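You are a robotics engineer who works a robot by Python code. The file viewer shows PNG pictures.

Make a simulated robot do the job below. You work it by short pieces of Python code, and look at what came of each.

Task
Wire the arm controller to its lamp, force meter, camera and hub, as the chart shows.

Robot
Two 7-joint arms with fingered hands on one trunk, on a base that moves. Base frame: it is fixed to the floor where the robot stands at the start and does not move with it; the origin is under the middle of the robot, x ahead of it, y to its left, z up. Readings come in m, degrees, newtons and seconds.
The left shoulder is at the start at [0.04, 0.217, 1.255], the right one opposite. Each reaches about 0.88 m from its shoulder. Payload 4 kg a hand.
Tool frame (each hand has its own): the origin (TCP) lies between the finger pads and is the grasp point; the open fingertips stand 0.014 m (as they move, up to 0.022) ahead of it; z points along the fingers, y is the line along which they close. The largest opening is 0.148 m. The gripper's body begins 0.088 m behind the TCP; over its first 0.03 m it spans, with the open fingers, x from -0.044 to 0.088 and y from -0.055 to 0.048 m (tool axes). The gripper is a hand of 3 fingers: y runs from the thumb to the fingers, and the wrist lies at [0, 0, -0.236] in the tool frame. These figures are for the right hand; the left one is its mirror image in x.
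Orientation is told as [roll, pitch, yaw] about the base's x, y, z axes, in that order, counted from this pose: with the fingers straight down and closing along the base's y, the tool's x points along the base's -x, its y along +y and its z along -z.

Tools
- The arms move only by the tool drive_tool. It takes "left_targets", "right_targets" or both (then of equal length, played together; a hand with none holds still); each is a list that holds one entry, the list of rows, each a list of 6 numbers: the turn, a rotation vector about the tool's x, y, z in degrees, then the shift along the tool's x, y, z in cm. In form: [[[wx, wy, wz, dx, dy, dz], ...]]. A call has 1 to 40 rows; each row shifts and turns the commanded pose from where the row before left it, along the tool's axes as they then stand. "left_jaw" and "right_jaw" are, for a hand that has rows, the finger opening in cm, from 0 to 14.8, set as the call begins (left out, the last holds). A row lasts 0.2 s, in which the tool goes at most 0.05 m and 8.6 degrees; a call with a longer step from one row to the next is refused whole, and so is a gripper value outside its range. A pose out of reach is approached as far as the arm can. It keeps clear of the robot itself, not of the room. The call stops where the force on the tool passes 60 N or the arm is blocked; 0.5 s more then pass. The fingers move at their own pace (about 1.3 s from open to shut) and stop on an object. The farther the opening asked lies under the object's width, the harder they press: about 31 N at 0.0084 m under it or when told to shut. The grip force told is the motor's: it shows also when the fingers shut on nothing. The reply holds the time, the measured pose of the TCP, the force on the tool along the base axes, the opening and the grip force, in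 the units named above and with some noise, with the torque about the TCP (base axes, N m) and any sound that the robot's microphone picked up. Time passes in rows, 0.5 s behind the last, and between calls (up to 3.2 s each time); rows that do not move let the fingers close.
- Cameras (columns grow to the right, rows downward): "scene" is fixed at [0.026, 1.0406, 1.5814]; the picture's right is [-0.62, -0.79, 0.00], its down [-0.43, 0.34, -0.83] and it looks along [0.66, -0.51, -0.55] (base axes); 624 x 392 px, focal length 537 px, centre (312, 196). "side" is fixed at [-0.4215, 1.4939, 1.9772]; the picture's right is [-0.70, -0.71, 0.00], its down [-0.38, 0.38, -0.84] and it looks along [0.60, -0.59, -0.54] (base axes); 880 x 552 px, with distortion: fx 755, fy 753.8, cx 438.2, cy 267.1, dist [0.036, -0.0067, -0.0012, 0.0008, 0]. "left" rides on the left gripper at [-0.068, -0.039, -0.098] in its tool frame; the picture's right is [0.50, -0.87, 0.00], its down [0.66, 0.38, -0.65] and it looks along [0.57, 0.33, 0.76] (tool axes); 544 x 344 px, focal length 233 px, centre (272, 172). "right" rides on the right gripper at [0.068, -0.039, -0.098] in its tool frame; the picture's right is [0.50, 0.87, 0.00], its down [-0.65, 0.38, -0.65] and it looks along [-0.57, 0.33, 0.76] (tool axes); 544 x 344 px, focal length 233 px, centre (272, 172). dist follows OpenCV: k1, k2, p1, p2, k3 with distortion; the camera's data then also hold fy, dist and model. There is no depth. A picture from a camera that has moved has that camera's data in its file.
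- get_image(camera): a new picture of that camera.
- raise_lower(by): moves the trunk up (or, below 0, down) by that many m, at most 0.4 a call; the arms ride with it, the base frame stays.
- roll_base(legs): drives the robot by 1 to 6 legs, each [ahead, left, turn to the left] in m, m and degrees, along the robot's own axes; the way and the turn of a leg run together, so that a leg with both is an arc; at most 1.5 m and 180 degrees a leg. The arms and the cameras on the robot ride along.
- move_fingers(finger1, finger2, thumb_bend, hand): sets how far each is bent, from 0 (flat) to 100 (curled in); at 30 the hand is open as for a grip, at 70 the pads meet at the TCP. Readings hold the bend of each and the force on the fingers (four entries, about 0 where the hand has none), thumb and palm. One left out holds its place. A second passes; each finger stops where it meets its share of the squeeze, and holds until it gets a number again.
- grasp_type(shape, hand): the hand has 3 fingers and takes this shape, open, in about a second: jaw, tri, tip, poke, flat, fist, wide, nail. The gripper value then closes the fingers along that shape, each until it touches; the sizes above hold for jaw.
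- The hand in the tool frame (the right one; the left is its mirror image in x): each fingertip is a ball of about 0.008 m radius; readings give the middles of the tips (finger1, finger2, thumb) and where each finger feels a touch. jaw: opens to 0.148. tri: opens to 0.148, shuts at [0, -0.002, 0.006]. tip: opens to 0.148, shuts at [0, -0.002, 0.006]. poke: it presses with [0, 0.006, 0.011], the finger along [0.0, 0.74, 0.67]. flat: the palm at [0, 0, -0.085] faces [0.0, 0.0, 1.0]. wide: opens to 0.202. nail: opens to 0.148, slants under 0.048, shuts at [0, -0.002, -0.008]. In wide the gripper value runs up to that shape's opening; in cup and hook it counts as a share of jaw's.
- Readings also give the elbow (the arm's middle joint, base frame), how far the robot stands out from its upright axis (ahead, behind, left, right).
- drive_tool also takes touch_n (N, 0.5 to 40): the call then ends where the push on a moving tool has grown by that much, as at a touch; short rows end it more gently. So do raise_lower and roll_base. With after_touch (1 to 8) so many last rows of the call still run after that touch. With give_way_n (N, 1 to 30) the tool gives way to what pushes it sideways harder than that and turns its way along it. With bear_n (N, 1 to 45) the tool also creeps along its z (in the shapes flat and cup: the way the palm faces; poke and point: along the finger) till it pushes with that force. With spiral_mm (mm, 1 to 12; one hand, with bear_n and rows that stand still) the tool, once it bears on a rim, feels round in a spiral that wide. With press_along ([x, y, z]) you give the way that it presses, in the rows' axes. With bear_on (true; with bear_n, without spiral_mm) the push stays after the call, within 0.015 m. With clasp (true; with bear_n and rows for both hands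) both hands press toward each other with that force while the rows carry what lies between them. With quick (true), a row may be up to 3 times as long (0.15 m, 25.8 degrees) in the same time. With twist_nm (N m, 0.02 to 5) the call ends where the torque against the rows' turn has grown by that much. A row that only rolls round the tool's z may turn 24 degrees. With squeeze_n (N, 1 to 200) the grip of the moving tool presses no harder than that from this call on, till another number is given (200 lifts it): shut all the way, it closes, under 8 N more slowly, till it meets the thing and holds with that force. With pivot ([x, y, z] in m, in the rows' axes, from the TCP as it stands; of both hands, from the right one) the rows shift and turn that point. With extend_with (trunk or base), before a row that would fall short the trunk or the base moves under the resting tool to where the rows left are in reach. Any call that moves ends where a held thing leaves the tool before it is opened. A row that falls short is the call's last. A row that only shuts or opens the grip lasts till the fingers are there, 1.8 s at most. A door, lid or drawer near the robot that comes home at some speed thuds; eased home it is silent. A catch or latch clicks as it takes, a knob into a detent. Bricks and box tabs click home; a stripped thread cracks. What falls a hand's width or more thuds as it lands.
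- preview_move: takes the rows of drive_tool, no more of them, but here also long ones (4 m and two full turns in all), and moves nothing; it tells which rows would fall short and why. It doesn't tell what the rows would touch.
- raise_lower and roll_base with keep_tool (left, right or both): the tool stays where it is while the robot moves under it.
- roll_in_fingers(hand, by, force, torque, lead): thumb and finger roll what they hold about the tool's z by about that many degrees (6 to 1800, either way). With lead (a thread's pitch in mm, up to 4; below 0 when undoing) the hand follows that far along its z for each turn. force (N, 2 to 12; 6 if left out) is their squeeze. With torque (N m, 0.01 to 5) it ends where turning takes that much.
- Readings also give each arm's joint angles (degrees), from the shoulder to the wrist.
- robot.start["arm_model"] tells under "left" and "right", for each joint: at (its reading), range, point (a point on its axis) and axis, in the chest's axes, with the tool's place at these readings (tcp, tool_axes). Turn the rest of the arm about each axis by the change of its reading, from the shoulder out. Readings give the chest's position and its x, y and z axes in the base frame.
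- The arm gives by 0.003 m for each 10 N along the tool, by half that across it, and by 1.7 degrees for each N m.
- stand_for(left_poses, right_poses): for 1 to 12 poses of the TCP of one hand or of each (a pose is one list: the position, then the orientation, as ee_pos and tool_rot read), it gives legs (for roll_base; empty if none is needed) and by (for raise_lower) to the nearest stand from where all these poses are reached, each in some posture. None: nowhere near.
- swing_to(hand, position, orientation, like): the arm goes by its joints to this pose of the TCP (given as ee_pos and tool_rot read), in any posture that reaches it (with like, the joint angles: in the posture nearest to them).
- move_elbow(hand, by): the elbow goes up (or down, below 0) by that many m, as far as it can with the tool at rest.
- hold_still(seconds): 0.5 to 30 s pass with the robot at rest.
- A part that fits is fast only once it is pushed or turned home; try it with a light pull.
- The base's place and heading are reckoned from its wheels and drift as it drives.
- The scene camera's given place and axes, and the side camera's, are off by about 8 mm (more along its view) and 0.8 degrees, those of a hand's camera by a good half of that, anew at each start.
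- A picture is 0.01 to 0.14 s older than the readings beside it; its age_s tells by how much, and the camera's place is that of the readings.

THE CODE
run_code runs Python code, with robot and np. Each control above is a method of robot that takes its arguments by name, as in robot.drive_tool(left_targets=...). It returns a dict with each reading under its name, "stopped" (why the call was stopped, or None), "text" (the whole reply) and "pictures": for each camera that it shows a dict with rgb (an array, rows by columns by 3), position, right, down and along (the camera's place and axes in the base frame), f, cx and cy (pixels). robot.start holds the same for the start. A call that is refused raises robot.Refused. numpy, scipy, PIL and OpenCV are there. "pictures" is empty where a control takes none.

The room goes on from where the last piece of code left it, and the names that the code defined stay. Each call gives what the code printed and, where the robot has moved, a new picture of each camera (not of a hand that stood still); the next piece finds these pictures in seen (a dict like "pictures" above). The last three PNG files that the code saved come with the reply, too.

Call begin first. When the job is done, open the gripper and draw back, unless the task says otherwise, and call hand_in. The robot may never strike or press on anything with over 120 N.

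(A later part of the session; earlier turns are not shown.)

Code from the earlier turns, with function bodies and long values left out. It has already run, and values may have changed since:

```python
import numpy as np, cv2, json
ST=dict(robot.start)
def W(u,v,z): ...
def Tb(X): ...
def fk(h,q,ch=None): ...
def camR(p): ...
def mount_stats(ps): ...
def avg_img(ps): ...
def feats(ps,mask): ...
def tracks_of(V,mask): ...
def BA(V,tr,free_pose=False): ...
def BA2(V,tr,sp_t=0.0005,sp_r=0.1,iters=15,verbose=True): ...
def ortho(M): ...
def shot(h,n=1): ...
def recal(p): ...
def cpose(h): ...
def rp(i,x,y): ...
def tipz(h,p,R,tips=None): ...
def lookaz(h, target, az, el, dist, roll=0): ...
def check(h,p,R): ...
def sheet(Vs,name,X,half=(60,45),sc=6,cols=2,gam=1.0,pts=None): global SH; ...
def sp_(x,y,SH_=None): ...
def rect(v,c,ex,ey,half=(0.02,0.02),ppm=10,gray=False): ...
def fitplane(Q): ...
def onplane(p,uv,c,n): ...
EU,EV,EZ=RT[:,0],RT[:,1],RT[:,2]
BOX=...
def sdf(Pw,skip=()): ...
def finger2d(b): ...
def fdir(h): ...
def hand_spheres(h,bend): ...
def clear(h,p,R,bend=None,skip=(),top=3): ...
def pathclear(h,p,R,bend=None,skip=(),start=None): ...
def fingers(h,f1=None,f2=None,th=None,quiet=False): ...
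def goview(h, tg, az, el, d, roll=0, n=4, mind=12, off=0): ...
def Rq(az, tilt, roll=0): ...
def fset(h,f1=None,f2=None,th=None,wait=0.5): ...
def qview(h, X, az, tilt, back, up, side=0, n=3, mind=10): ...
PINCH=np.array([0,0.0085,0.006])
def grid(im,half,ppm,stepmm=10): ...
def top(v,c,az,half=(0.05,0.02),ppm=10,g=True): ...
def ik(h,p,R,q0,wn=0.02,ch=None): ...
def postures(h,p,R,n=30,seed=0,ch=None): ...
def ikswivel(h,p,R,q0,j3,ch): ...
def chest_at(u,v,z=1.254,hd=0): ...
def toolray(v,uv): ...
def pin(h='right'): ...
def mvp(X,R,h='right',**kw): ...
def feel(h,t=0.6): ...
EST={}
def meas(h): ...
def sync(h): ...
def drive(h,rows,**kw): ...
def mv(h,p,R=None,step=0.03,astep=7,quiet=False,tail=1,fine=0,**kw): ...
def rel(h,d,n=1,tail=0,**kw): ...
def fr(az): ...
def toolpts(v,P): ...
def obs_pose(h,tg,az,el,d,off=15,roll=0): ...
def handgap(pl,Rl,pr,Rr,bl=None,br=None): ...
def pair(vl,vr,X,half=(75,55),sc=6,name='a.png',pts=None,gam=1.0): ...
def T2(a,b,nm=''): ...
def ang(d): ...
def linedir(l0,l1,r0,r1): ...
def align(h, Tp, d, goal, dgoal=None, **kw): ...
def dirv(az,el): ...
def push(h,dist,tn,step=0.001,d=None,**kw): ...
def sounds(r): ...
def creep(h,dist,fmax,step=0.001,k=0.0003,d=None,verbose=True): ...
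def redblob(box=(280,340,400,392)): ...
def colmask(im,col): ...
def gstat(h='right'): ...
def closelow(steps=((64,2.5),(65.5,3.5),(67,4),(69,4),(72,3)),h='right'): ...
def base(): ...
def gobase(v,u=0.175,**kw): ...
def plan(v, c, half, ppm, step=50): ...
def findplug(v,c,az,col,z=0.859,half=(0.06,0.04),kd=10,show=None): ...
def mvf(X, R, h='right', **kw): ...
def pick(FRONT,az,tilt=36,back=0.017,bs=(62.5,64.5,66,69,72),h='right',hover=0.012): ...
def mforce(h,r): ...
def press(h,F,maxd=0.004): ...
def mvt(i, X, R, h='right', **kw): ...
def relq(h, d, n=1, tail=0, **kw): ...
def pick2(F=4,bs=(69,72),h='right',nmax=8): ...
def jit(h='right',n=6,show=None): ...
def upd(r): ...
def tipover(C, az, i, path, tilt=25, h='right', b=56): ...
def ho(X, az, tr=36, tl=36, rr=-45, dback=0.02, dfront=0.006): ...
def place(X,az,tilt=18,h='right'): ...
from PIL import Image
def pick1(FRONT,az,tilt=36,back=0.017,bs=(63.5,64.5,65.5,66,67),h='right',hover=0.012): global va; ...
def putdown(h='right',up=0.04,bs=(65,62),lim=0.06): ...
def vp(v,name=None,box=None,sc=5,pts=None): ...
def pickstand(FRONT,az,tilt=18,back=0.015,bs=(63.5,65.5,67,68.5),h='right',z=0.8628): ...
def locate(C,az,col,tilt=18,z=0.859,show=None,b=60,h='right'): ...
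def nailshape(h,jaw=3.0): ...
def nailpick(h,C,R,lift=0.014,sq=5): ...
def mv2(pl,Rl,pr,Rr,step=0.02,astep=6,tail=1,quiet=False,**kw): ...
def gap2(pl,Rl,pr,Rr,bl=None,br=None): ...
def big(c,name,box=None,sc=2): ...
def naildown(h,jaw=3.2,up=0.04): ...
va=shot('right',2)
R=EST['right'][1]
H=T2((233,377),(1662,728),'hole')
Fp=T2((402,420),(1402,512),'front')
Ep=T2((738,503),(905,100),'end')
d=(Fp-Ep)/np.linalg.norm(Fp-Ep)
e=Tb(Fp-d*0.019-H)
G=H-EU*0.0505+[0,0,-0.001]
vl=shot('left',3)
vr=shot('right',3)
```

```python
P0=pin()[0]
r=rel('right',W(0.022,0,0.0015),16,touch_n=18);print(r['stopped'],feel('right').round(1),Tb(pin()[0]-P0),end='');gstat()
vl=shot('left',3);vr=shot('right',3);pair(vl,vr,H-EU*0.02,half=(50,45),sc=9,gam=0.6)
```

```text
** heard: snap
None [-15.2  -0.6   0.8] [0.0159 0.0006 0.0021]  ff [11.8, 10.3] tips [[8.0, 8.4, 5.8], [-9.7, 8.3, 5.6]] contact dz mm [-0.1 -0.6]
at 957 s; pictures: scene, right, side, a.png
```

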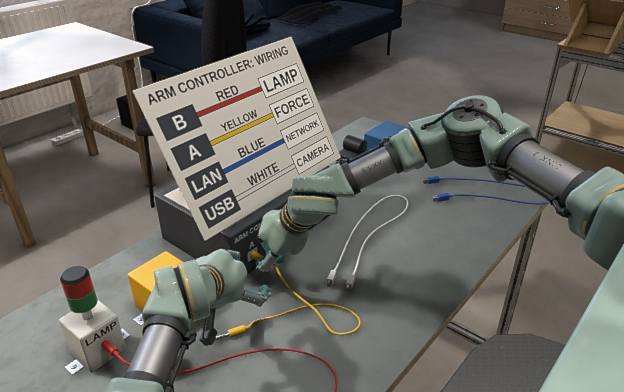

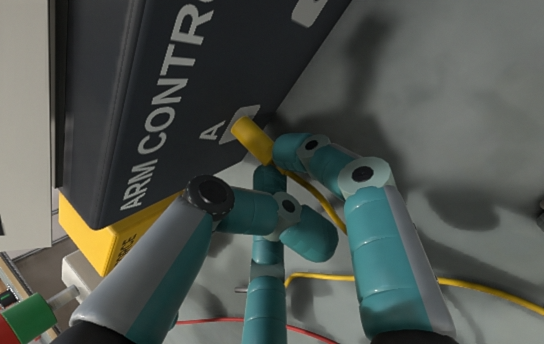

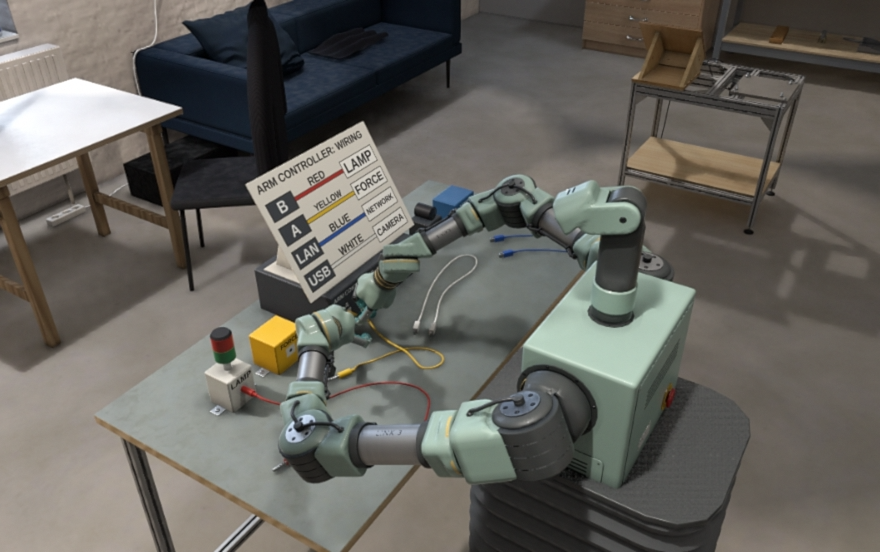

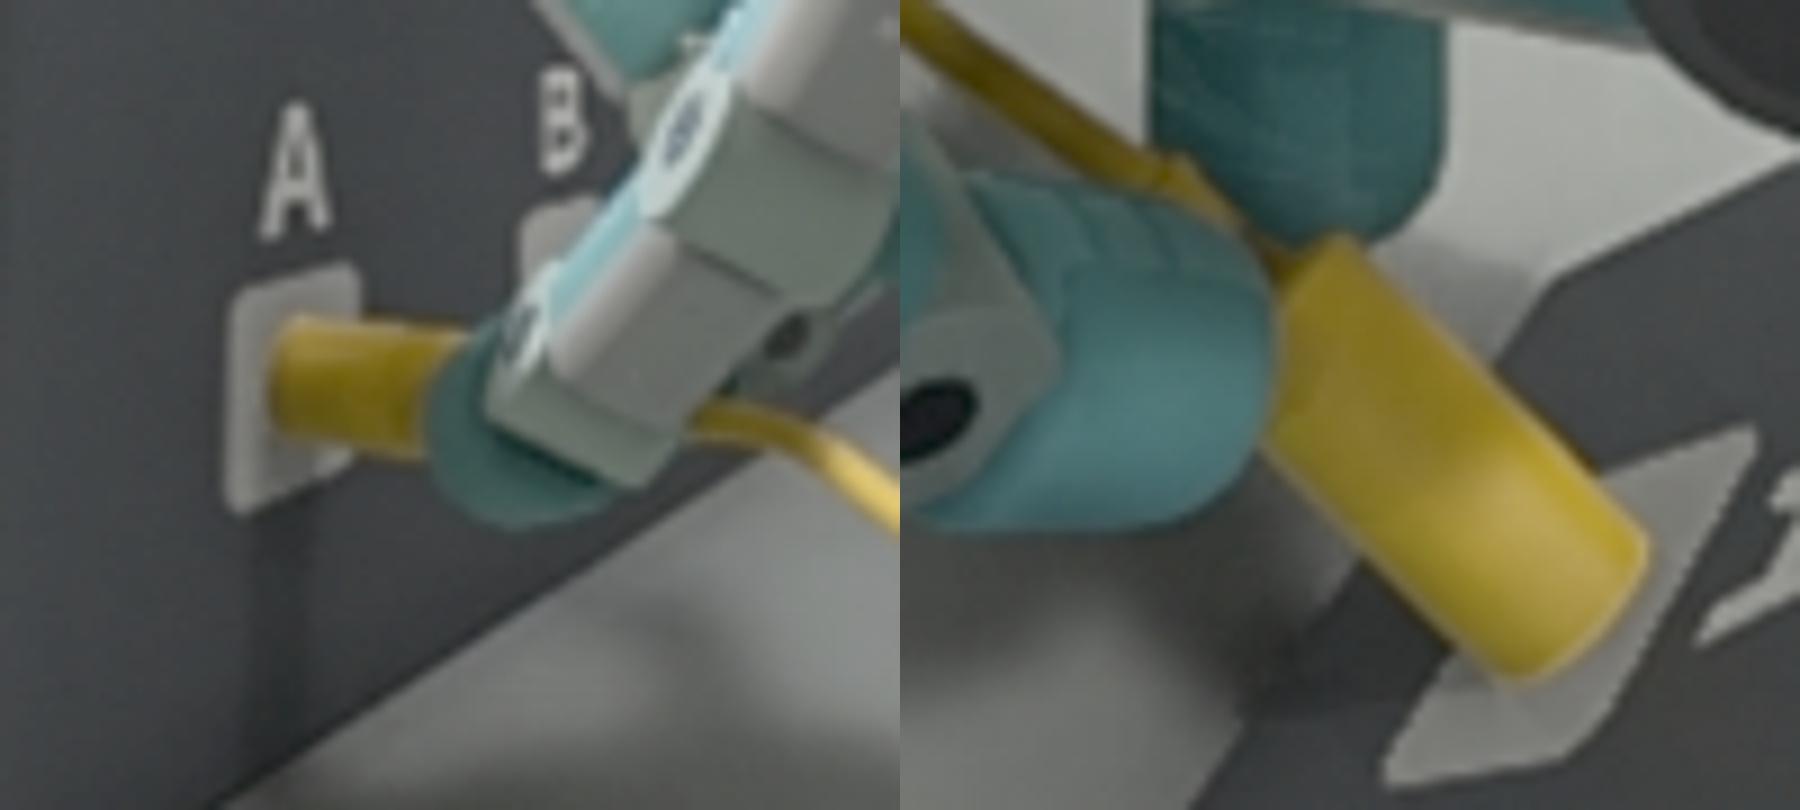

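```python
def letgo(back=0.007):
    relq('right',W(-back,0,0),4,tail=1);print(feel('right').round(1),end='');gstat()
    fingers('right',61,61,quiet=True);gstat()
    relq('right',W(-0.012,0,0.022),4);relq('right',W(-0.03,0,0.02),3,tail=1)
letgo()
vl=shot('left',3);vr=shot('right',3);pair(vl,vr,H-EU*0.02,half=(50,45),sc=9,gam=0.6)
# left hand back and up, then the base
relq('left',W(-0.05,0.0,0.06),4,tail=1);relq('right',W(-0.02,0,0.03),3,tail=1)
print(Tb(EST['left'][0]),Tb(EST['right'][0]),clear('left',*EST['left']),clear('left',EST['left'][0]+EV*0.17,EST['left'][1]),clear('right',EST['right'][0]+EV*0.17,EST['right'][1]))
```

```text
[-4.9 -0.4 -0.5]  ff [5.8, 5.3] tips [[8.1, 6.3, 5.6], [-9.5, 5.3, 5.2]] contact dz mm [-0.4 -1.7]
  ff [0.0, 0.0] tips [[21.7, 12.9, 6.2], [-22.3, 13.0, 5.6]] 
[0.7684 0.5311 1.02  ] [0.7986 0.4249 0.9789] [('force/th', 100.0), ('chart/th', 104.2), ('ctrl/th', 111.7)] [('lamp/th', 90.0), ('force/th', 118.4), ('table/th', 131.3)] [('table/f2', 107.9), ('table/f1', 108.1), ('force/f1', 111.7)]
at 965 s; pictures: scene, right, left, side, a.png
```

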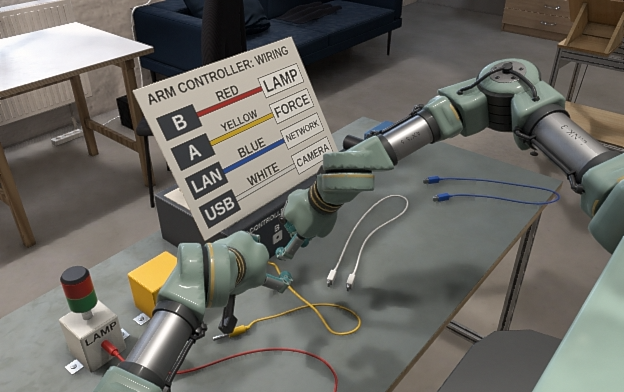

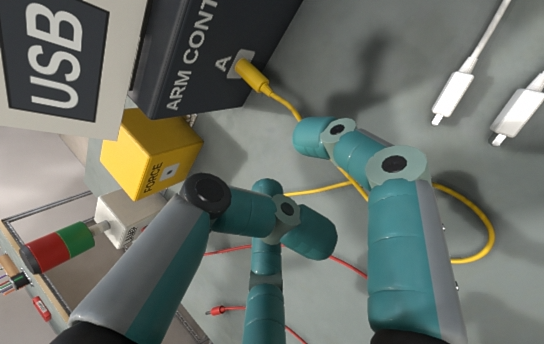

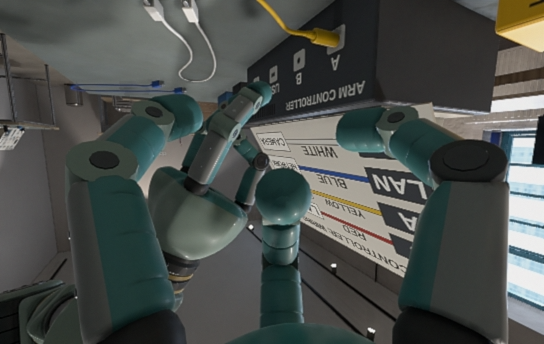

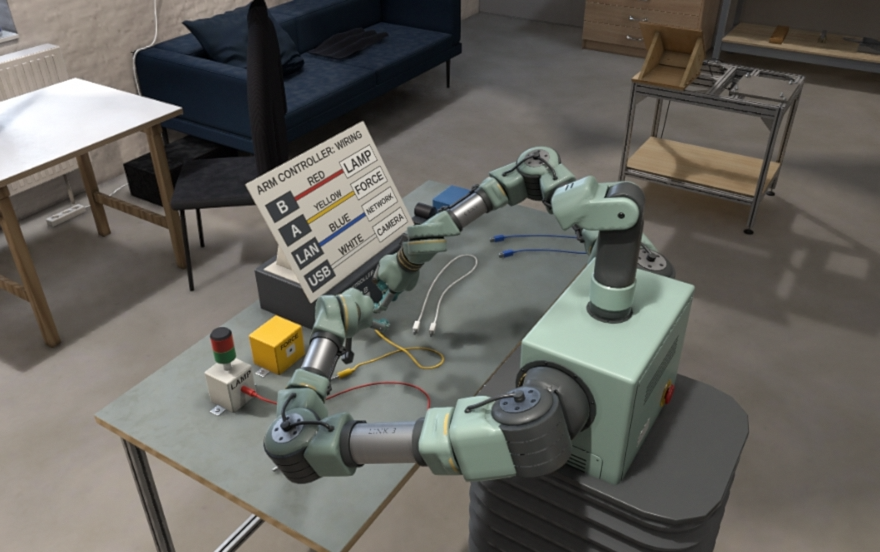

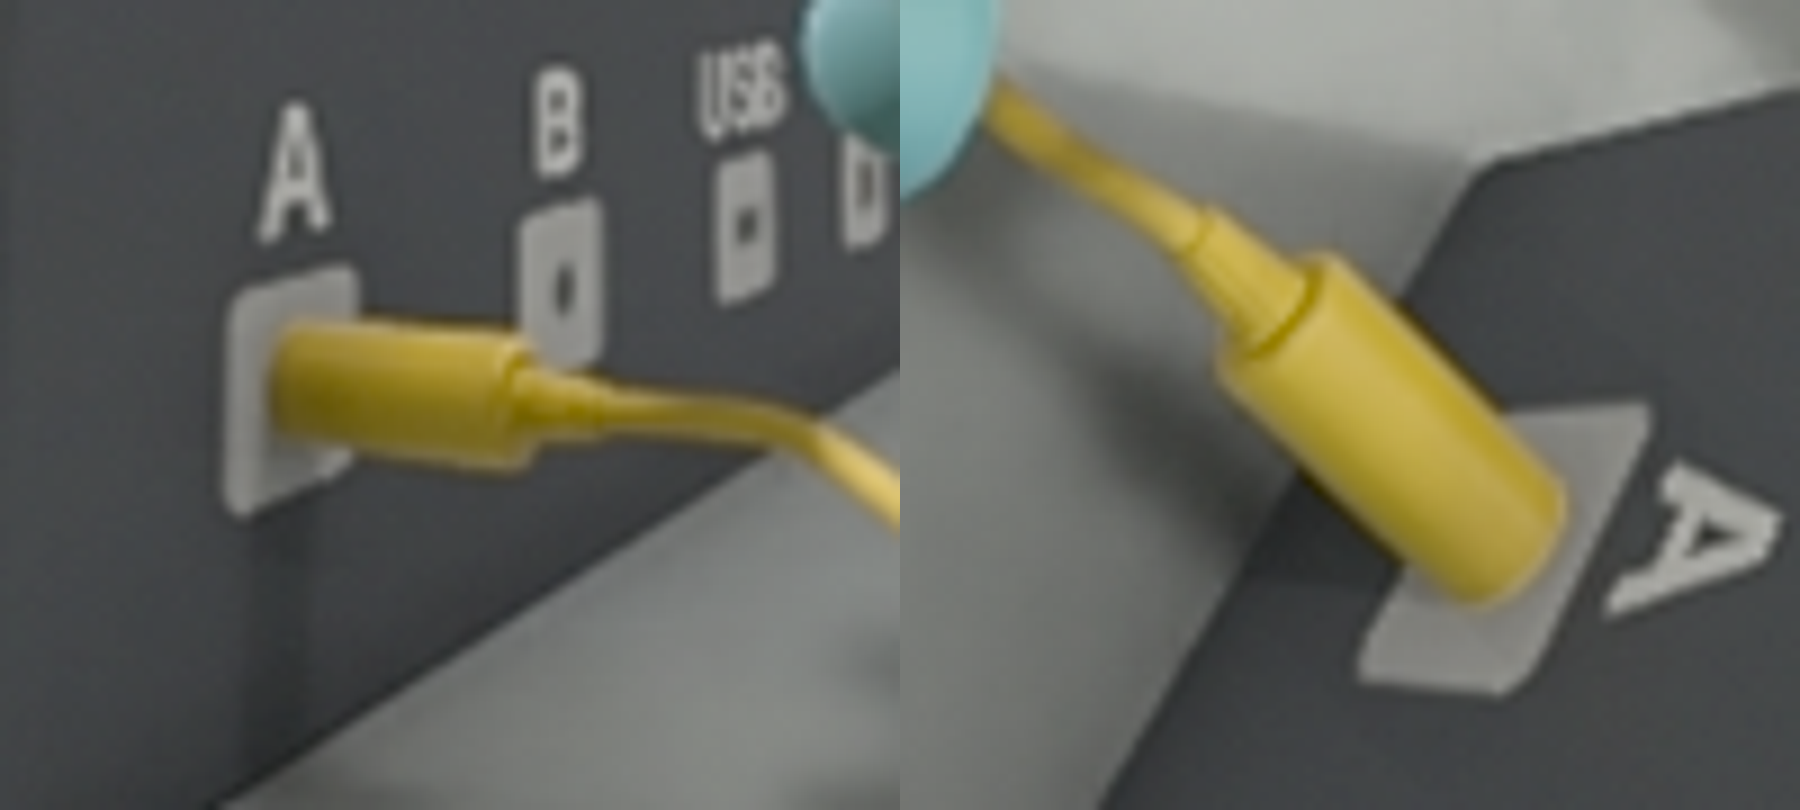

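```python
gobase(0.79)
relq('left',W(-0.02,0.05,0.0),3,tail=1)
Y1=W(0.795,0.565,0.859)
R=Rq(50,36);X=Y1+fr(50)@[-0.032,-0.01,0.04];p=X-R@PINCH
print(check('right',p,R),pathclear('right',p,R),gap2(*EST['left'],p,R))
mvf(X,R,quiet=True)
v=shot('right',2);o=findplug(v,Y1,50,'yellow',show='b.png')
```

```text
base (array([0.1718, 0.7821]), 12.5) None
every row is in reach ('table/f1', 37.8) 89
plug front [0.7996 0.5813 0.859 ] az 64.9 width 14.8..15.2 len 38.0
at 971 s; pictures: scene, right, left, side, b.png
```

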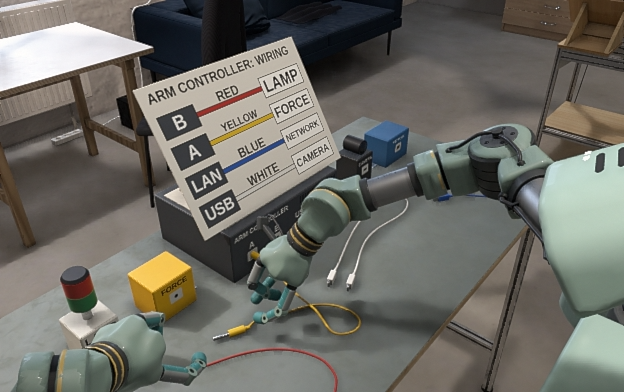

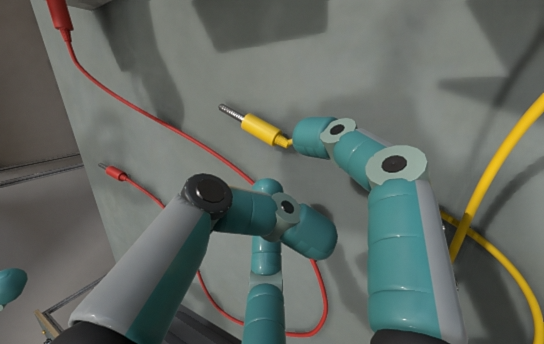

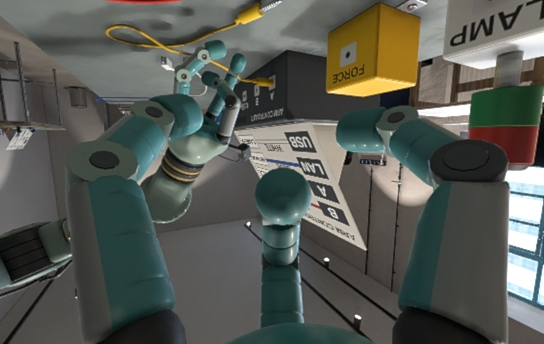

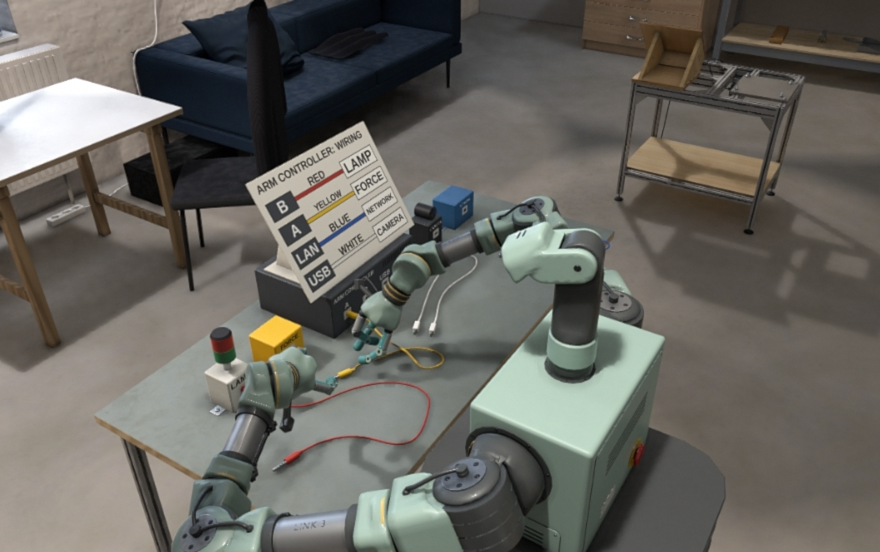

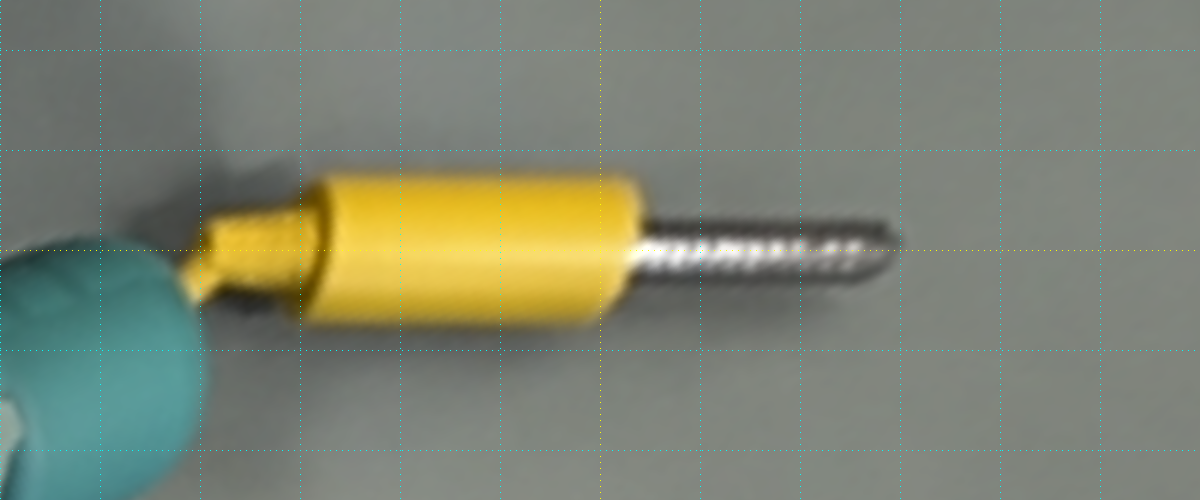

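```python
def pick3(FRONT,az,tilt=36,back=0.016,h='right'):
    if not pick1(FRONT,az,tilt,back,bs=(63.5,64.7,65.7),h=h): return False
    for i in range(7):
        r=rel(h,[0,0,-0.0006],1,tail=3);f=mforce(h,r);print('Fz %.1f'%f[2],end='');gstat(h)
        if f[2]>0.7: break
    for b in(66.3,67): fingers(h,b,b,quiet=True);print(b,feel(h,0.5).round(1),end='');gstat(h)
    relq(h,[0,0,0.010],6,tail=1);print('lifted',end='');gstat(h)
    Image.fromarray(np.hstack([vp(va),vp(shot(h,2))])).save('pick.png')
    return min(ST[h+'_finger forces'][:2])>1
R=Rq(o[1],36);print(clear('right',o[0]-fr(o[1])[:,0]*0.016-R@PINCH,R,skip=('table',)))
print(pick3(o[0],o[1]))
```

```text
[('ctrl/cam', 29.3), ('chart/cam', 44.0), ('ctrl/f1', 69.8)]
touch [0.7936 0.568  0.8604] True  ff [0.2, 0.9] tips [[19.1, 10.5, 6.3], [-16.1, 10.5, 6.0]] contact dz mm [ -9.5 -10.7]
[notice]64.7 [-0.3  0.2 -0.2]  ff [0.0, 0.0] tips [[18.0, 9.1, 5.8], [-16.9, 10.3, 6.1]] 
65.7 [-0.1  0.2 -0.1]  ff [0.0, 0.0] tips [[15.2, 8.3, 6.2], [-15.1, 9.7, 5.6]] 
Fz -0.2  ff [0.1, 0.1] tips [[15.2, 8.3, 6.2], [-15.1, 9.7, 5.6]] 
Fz -0.3  ff [0.1, 0.1] tips [[15.2, 8.3, 6.2], [-15.1, 9.7, 5.6]] 
Fz 0.5  ff [0.1, 1.4] tips [[14.6, 8.4, 6.1], [-14.9, 8.3, 6.0]] 
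Fz 1.9  ff [0.2, 3.1] tips [[14.6, 8.4, 6.1], [-14.9, 8.3, 6.0]] 
66.3 [-0.7 -0.7  1.8]  ff [1.6, 3.1] tips [[12.4, 10.5, 4.1], [-13.0, 8.1, 6.2]] contact dz mm [-0.9 -5.1]
67 [ 0.  -0.6  3.3]  ff [0.9, 0.8] tips [[13.3, -3.4, 6.6], [-10.5, 8.6, 5.2]] contact dz mm [-2.9 -1.1]
lifted  ff [0.0, 0.0] tips [[11.8, 6.8, 6.2], [-11.0, 7.5, 5.9]] 
False
at 991 s; pictures: scene, right, side, pick.png
```

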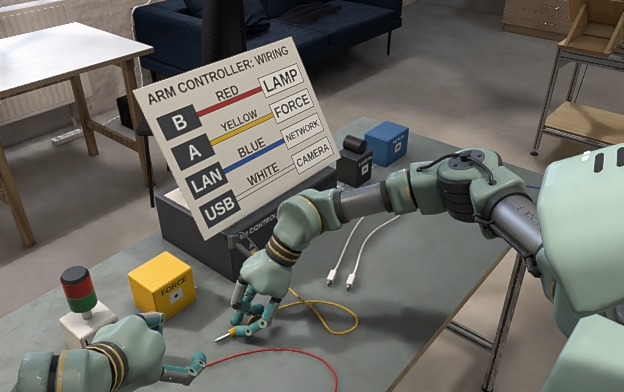

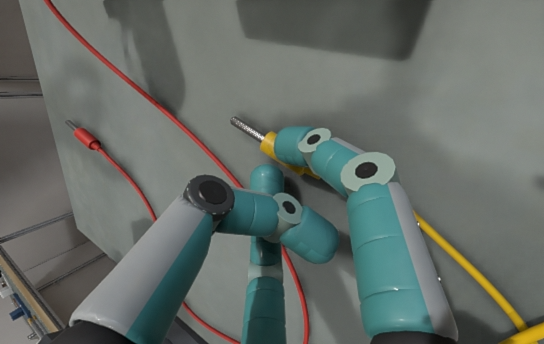

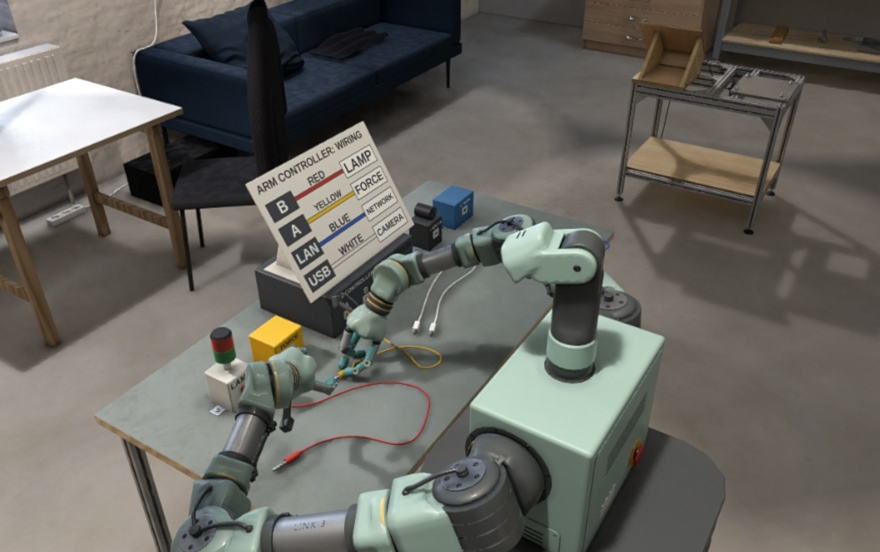

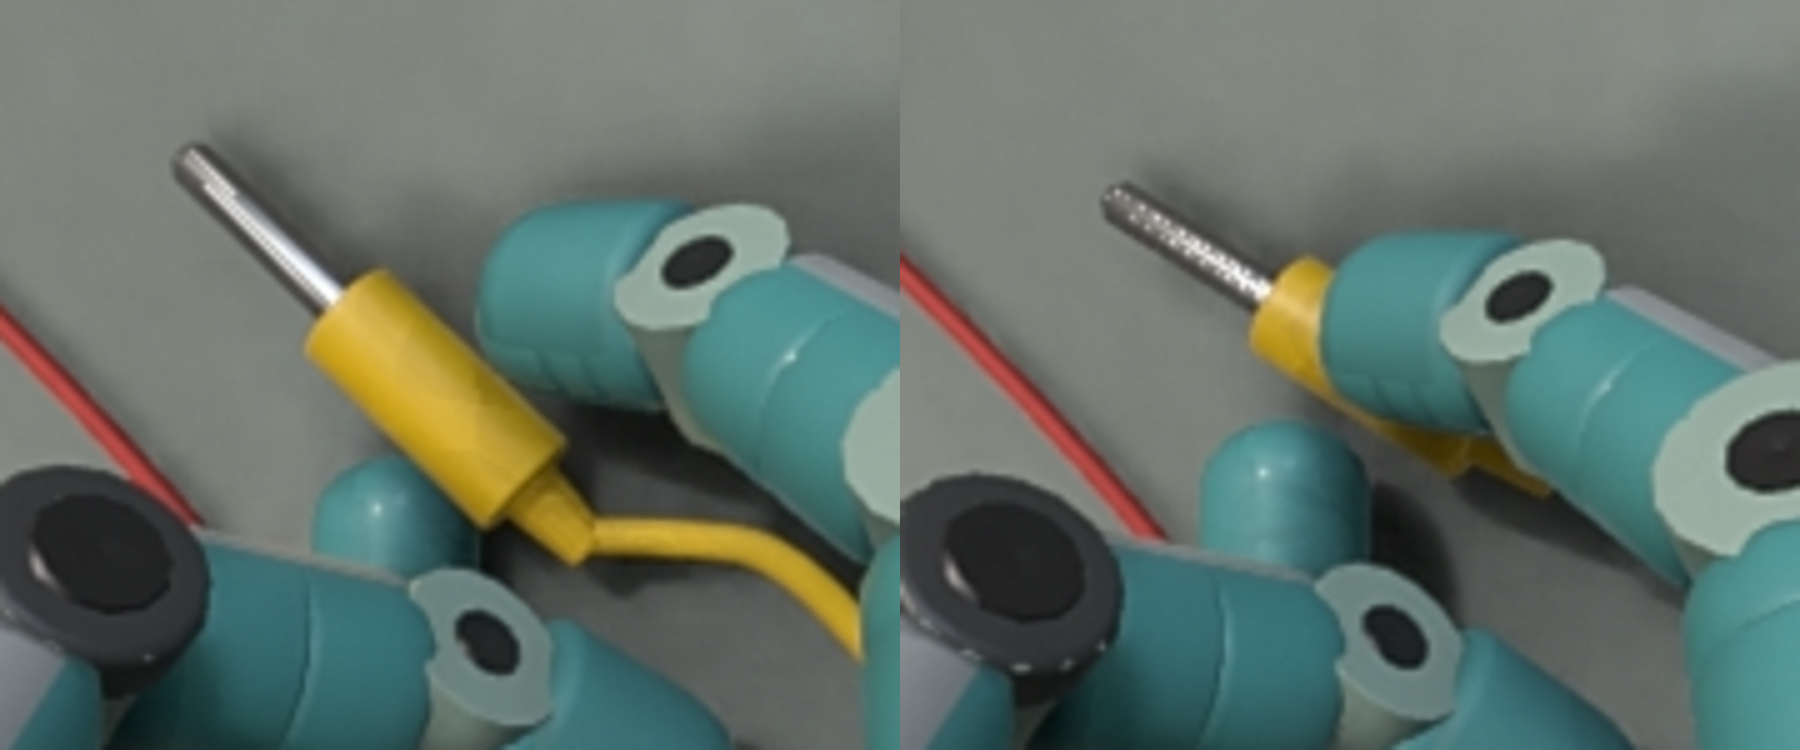

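```python
def look1(C,az,col,tilt=36,h='right',z=0.859):
    m=1 if h=='right' else -1
    fingers(h,60,60,quiet=True)
    mvf(np.array([C[0],C[1],0.859])+fr(az)@[-0.032,-0.012*m,0.028],Rq(az,tilt),h,quiet=True)
    return findplug(shot(h,2),C-fr(az)[:,0]*0.012,az,col,z=z,show='b.png')
def pick3(FRONT,az,tilt=36,back=0.016,h='right'):
    if not pick1(FRONT,az,tilt,back,bs=(63.5,64.7,65.6),h=h): return False
    for i in range(7):
        r=rel(h,[0,0,-0.0006],1,tail=3);f=mforce(h,r);print('Fz %.1f'%f[2],end='');gstat(h)
        if f[2]>0.6 or max(ST[h+'_finger forces'][:2])>0.7: break
    for i in range(3):
        r=rel(h,[0,0,0.0006],1,tail=3);f=mforce(h,r);print('up Fz %.1f'%f[2],end='');gstat(h)
        if max(ST[h+'_finger forces'][:2])<0.25: break
    for b in(66.3,67): fingers(h,b,b,quiet=True);print(b,feel(h,0.5).round(1),end='');gstat(h)
    relq(h,[0,0,0.010],6,tail=1);print('lifted',end='');gstat(h)
    Image.fromarray(np.hstack([vp(va),vp(shot(h,2))])).save('pick.png')
    return min(ST[h+'_finger forces'][:2])>1
relq('right',[0,0,0.015],3)
o=look1(o[0],70,'yellow')
R=Rq(o[1],36);c=clear('right',o[0]-fr(o[1])[:,0]*0.016-R@PINCH,R,skip=('table',));print(c)
```

```text
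plug front [0.8007 0.5808 0.859 ] az 77.3 width 15.5..16.0 len 39.8
[('ctrl/cam', 25.4), ('chart/cam', 27.1), ('ctrl/f1', 54.5)]
at 995 s; pictures: scene, right, side, b.png
```

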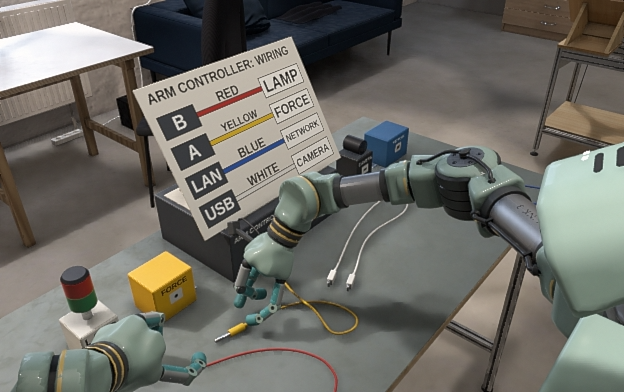

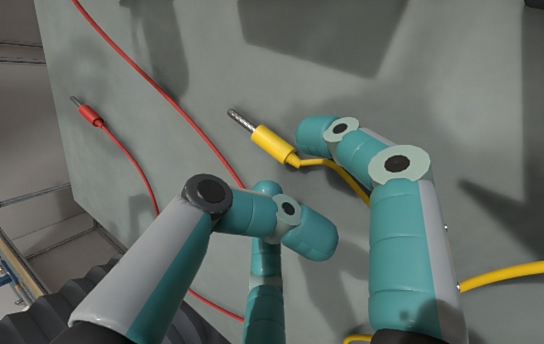

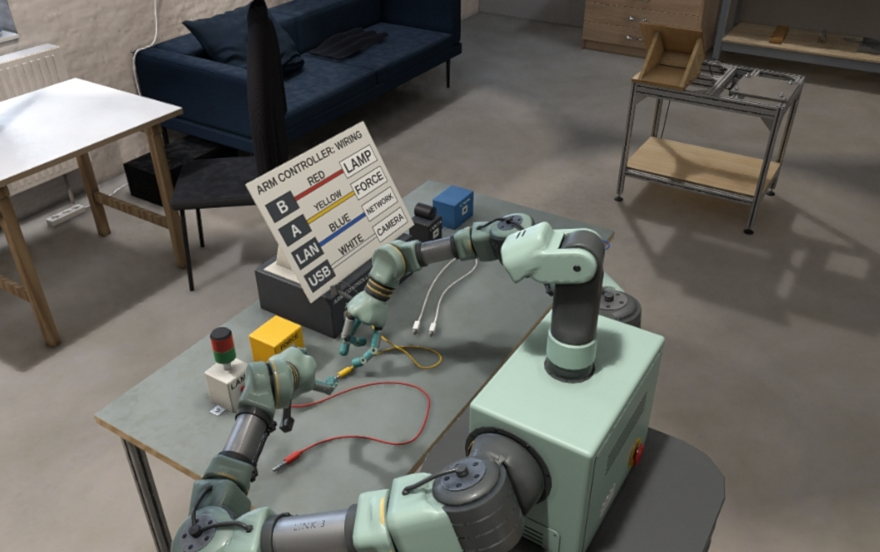

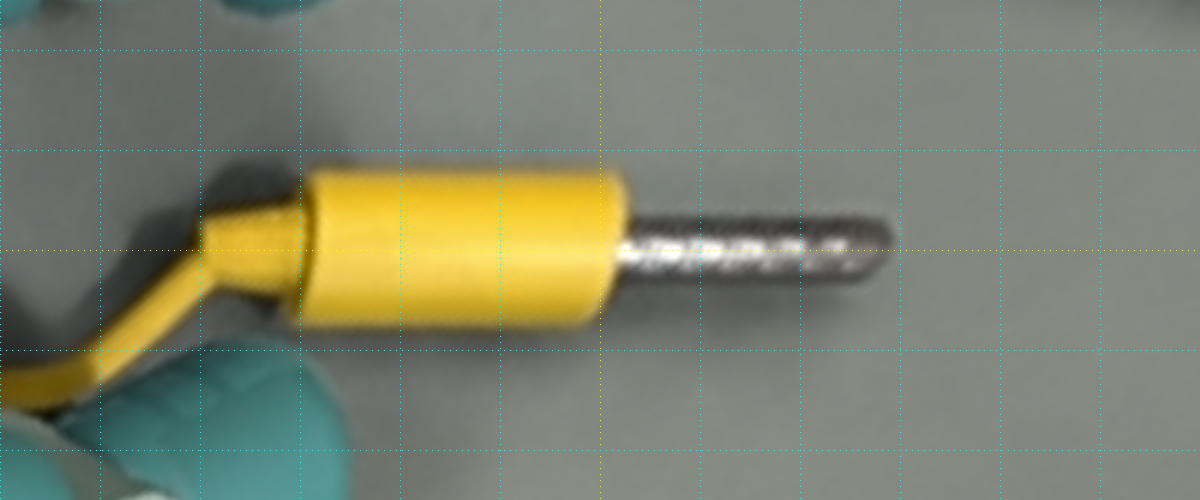

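```python
print(clear('right',*cpose('right'),skip=('table',)))
print(pick3(o[0],o[1]))
```

```text
[('ctrl/cam', 25.0), ('chart/cam', 38.7), ('ctrl/f1', 51.9)]
touch [0.798  0.5662 0.8597] True  ff [0.3, 0.4] tips [[17.4, 11.9, 5.1], [-17.8, 10.4, 6.5]] contact dz mm [-8.6 -9.1]
[notice]64.7 [ 0.  -0.1  0.1]  ff [0.1, 0.1] tips [[17.0, 10.6, 5.7], [-16.8, 9.4, 6.1]] 
65.6 [0.2 0.  0.1]  ff [0.0, 0.0] tips [[14.1, 8.4, 6.6], [-15.2, 9.3, 6.1]] 
Fz -0.3  ff [0.0, 0.0] tips [[14.1, 8.4, 6.6], [-15.2, 9.3, 6.1]] 
Fz -0.1  ff [0.0, 0.0] tips [[14.1, 8.4, 6.6], [-15.2, 9.3, 6.1]] 
Fz -0.3  ff [0.1, 0.0] tips [[14.1, 8.4, 6.6], [-15.2, 9.3, 6.1]] 
Fz -0.2  ff [0.0, 0.0] tips [[14.1, 8.4, 6.6], [-15.2, 9.3, 6.1]] 
Fz 1.8  ff [2.0, 0.8] tips [[15.1, 7.3, 6.7], [-16.3, 8.3, 5.8]] contact dz mm [-10.5  -9.5]
up Fz 1.5  ff [1.2, 1.1] tips [[13.9, 10.2, 6.0], [-16.9, 12.6, 4.0]] contact dz mm [-9.  -8.7]
up Fz 0.9  ff [0.1, 0.9] tips [[16.0, 2.9, 5.8], [-14.6, 9.5, 5.8]] 
up Fz 0.8  ff [0.1, 0.1] tips [[15.1, 8.8, 5.6], [-14.6, 9.5, 5.8]] 
66.3 [ 0.1  0.  -0.1]  ff [1.7, 1.8] tips [[13.7, 9.1, 5.8], [-13.6, 7.4, 4.3]] contact dz mm [-1.8 -3.2]
67 [-0.  -0.3 -0.1]  ff [4.2, 4.3] tips [[13.4, 4.4, 6.7], [-12.7, 5.3, 7.0]] contact dz mm [-0.8 -1.5]
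lifted  ff [4.2, 4.4] tips [[13.4, 4.4, 6.7], [-11.4, 5.1, 7.0]] contact dz mm [-2.7 -2.2]
True
at 1019 s; pictures: scene, right, side, pick.png
```

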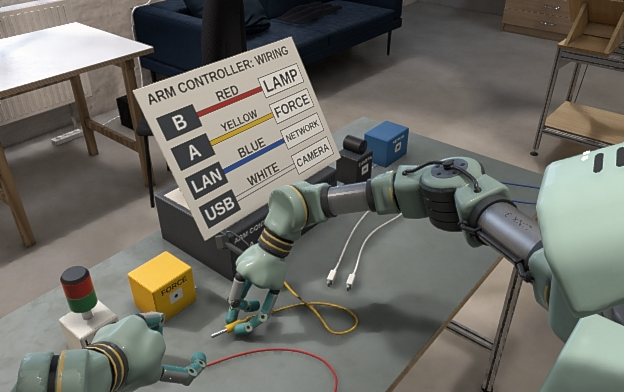

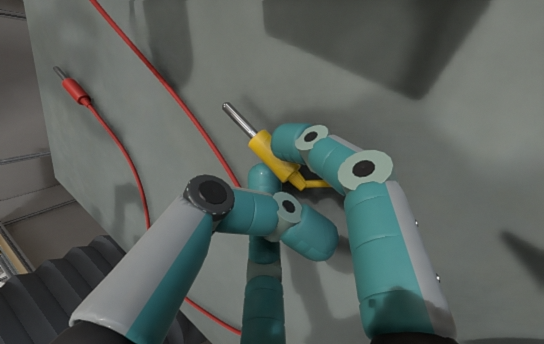

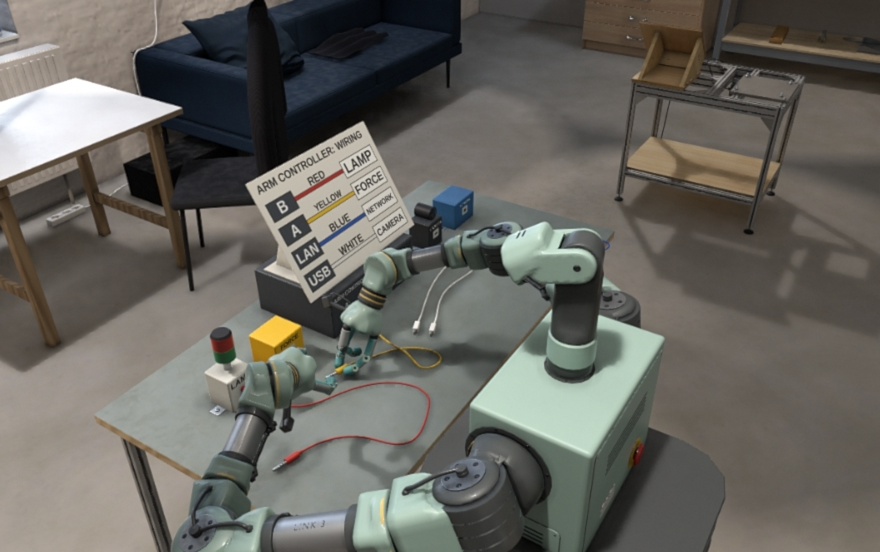

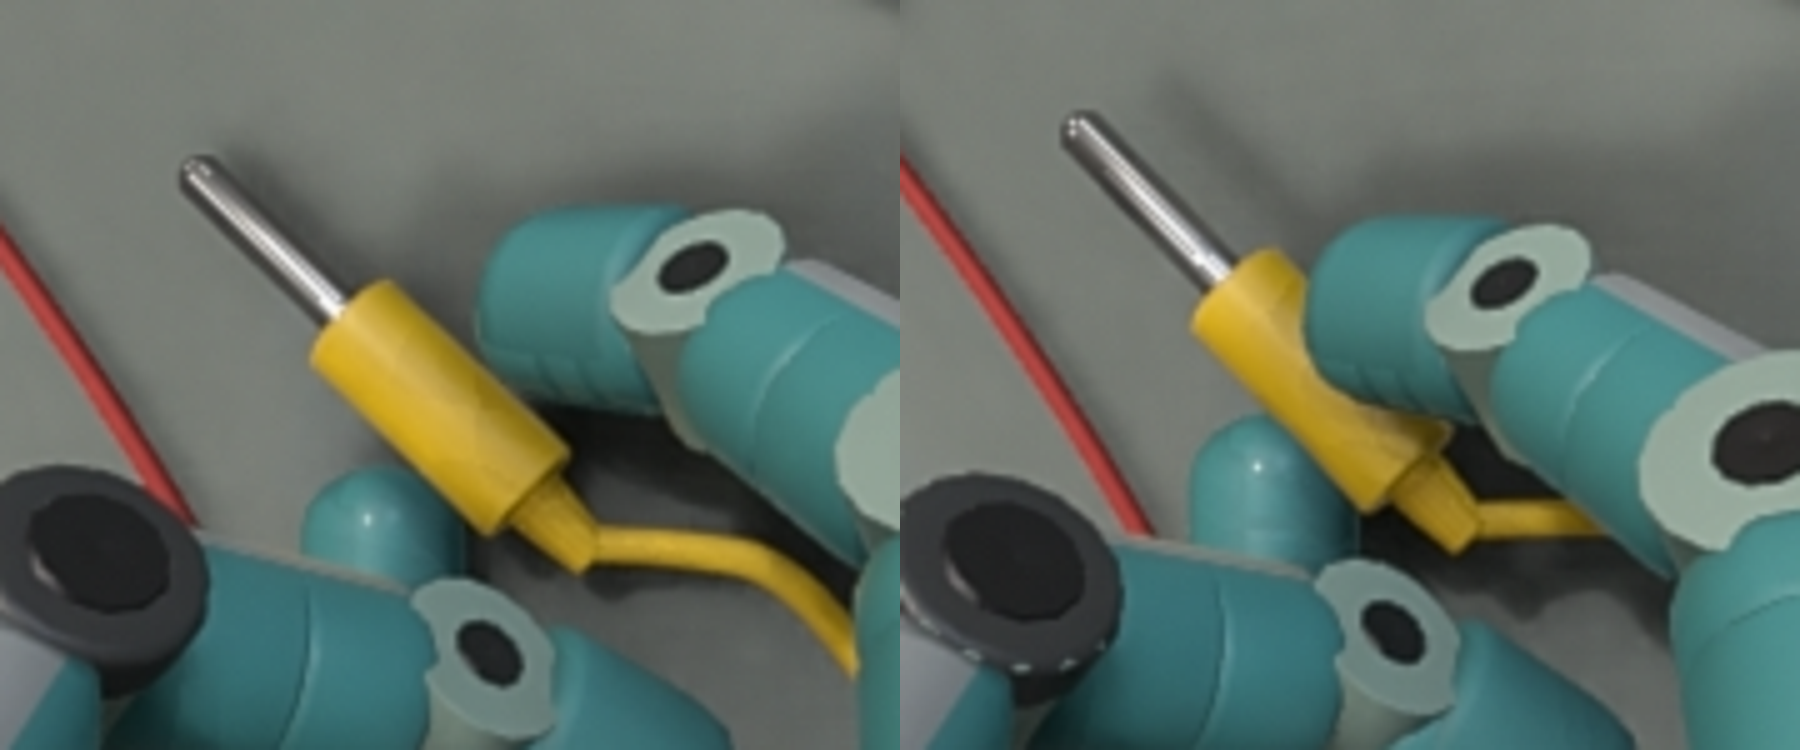

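```python
BOX['plugL']=[(0.85,0.92),(0.742,0.768),(0.85,0.906)];BOX['plugA']=[(0.83,0.9),(0.413,0.44),(0.85,0.906)]
S=W(0.915,0.60,0.897)
R=Rq(0,36);X=S-EU*0.064+[0,0,0.002]
relq('right',W(-0.01,0.01,0.03),6)
print(pathclear('right',X-R@PINCH,R,skip=('table',)),check('right',X-R@PINCH,R),gap2(*EST['left'],X-R@PINCH,R))
mvp(W(0.81,0.595,0.90),R,step=0.008,astep=3,quiet=True);gstat()
mvp(X,R,step=0.008,astep=2.5);gstat()
for az in(-64,-56,-50):
    pl,Rl=obs_pose('left',S-EU*0.02,az,12,0.245,off=20)
    print(az,clear('left',pl,Rl),pathclear('left',pl,Rl),gap2(pl,Rl,*EST['right']),check('left',pl,Rl))
```

```text
('ctrl/cam', 47.7) every row is in reach 89
  ff [4.2, 4.3] tips [[12.7, 5.2, 6.8], [-12.4, 5.3, 7.6]] contact dz mm [-1.  -1.7]
right t 1028.3 uvz [0.8537 0.601  0.9077] F [ 0.   0.1 -0.2] err mm [-0.7  1.  -1.1] deg [-0.2  0.  -0.1] stop None
  ff [4.2, 4.3] tips [[12.7, 5.2, 6.8], [-12.4, 5.3, 7.6]] contact dz mm [-1.7 -1.7]
-64 [('plugL/th', 16.6), ('lamp/th', 16.7), ('plugL/f2', 59.9)] ('plugL/th', 16.6) 33 every row is in reach
-56 [('plugL/th', 17.2), ('lamp/th', 35.8), ('force/th', 70.3)] ('plugL/th', 17.2) 23 every row is in reach
-50 [('plugL/th', 18.5), ('lamp/th', 49.7), ('table/th', 71.2)] ('plugL/th', 18.5) 17 every row is in reach
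at 1028 s; pictures: scene, right, side
```

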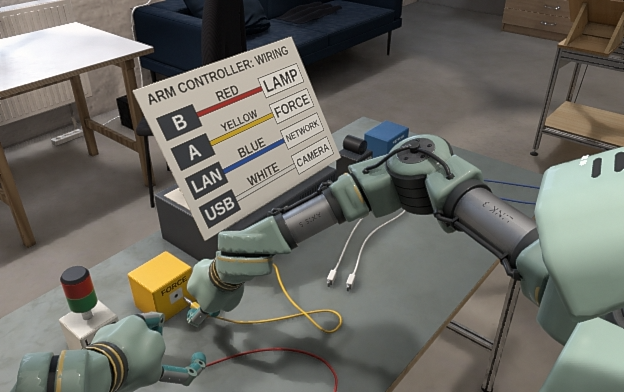

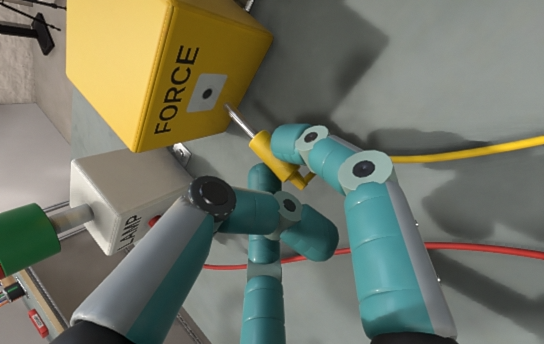

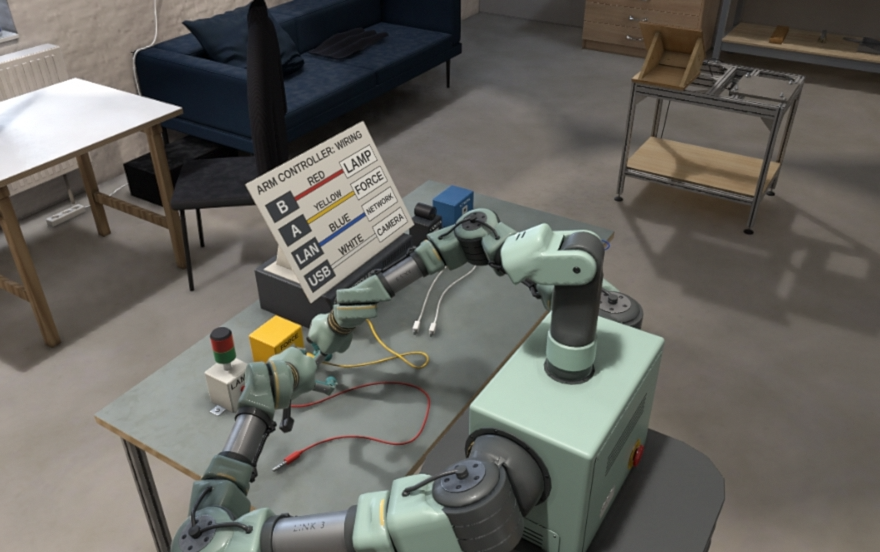

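```python
pl,Rl=obs_pose('left',S-EU*0.02,-57,15,0.25,off=20)
print(clear('left',pl,Rl),pathclear('left',pl,Rl),gap2(pl,Rl,*EST['right']))
mv('left',pl,Rl);upd(robot.hold_still(seconds=0.5))
def stereo(X,name='a.png',n=4,half=(50,45),sc=9,gam=0.7):
    global vl,vr
    vl=shot('left',n);vr=shot('right',n);pair(vl,vr,X,half=half,sc=sc,gam=gam,name=name)
stereo(S-EU*0.02)
```

```text
[('plugL/th', 24.4), ('lamp/th', 35.0), ('force/th', 72.4)] ('plugL/th', 24.4) 26
left t 1029.9 uvz [0.8291 0.6973 0.965 ] F [-0.9 -0.1 -0.5] err mm [ 0.3  0.4 -2. ] deg [ 0.1  0.1 -0.1] stop None
at 1030 s; pictures: scene, left, side, a.png
```

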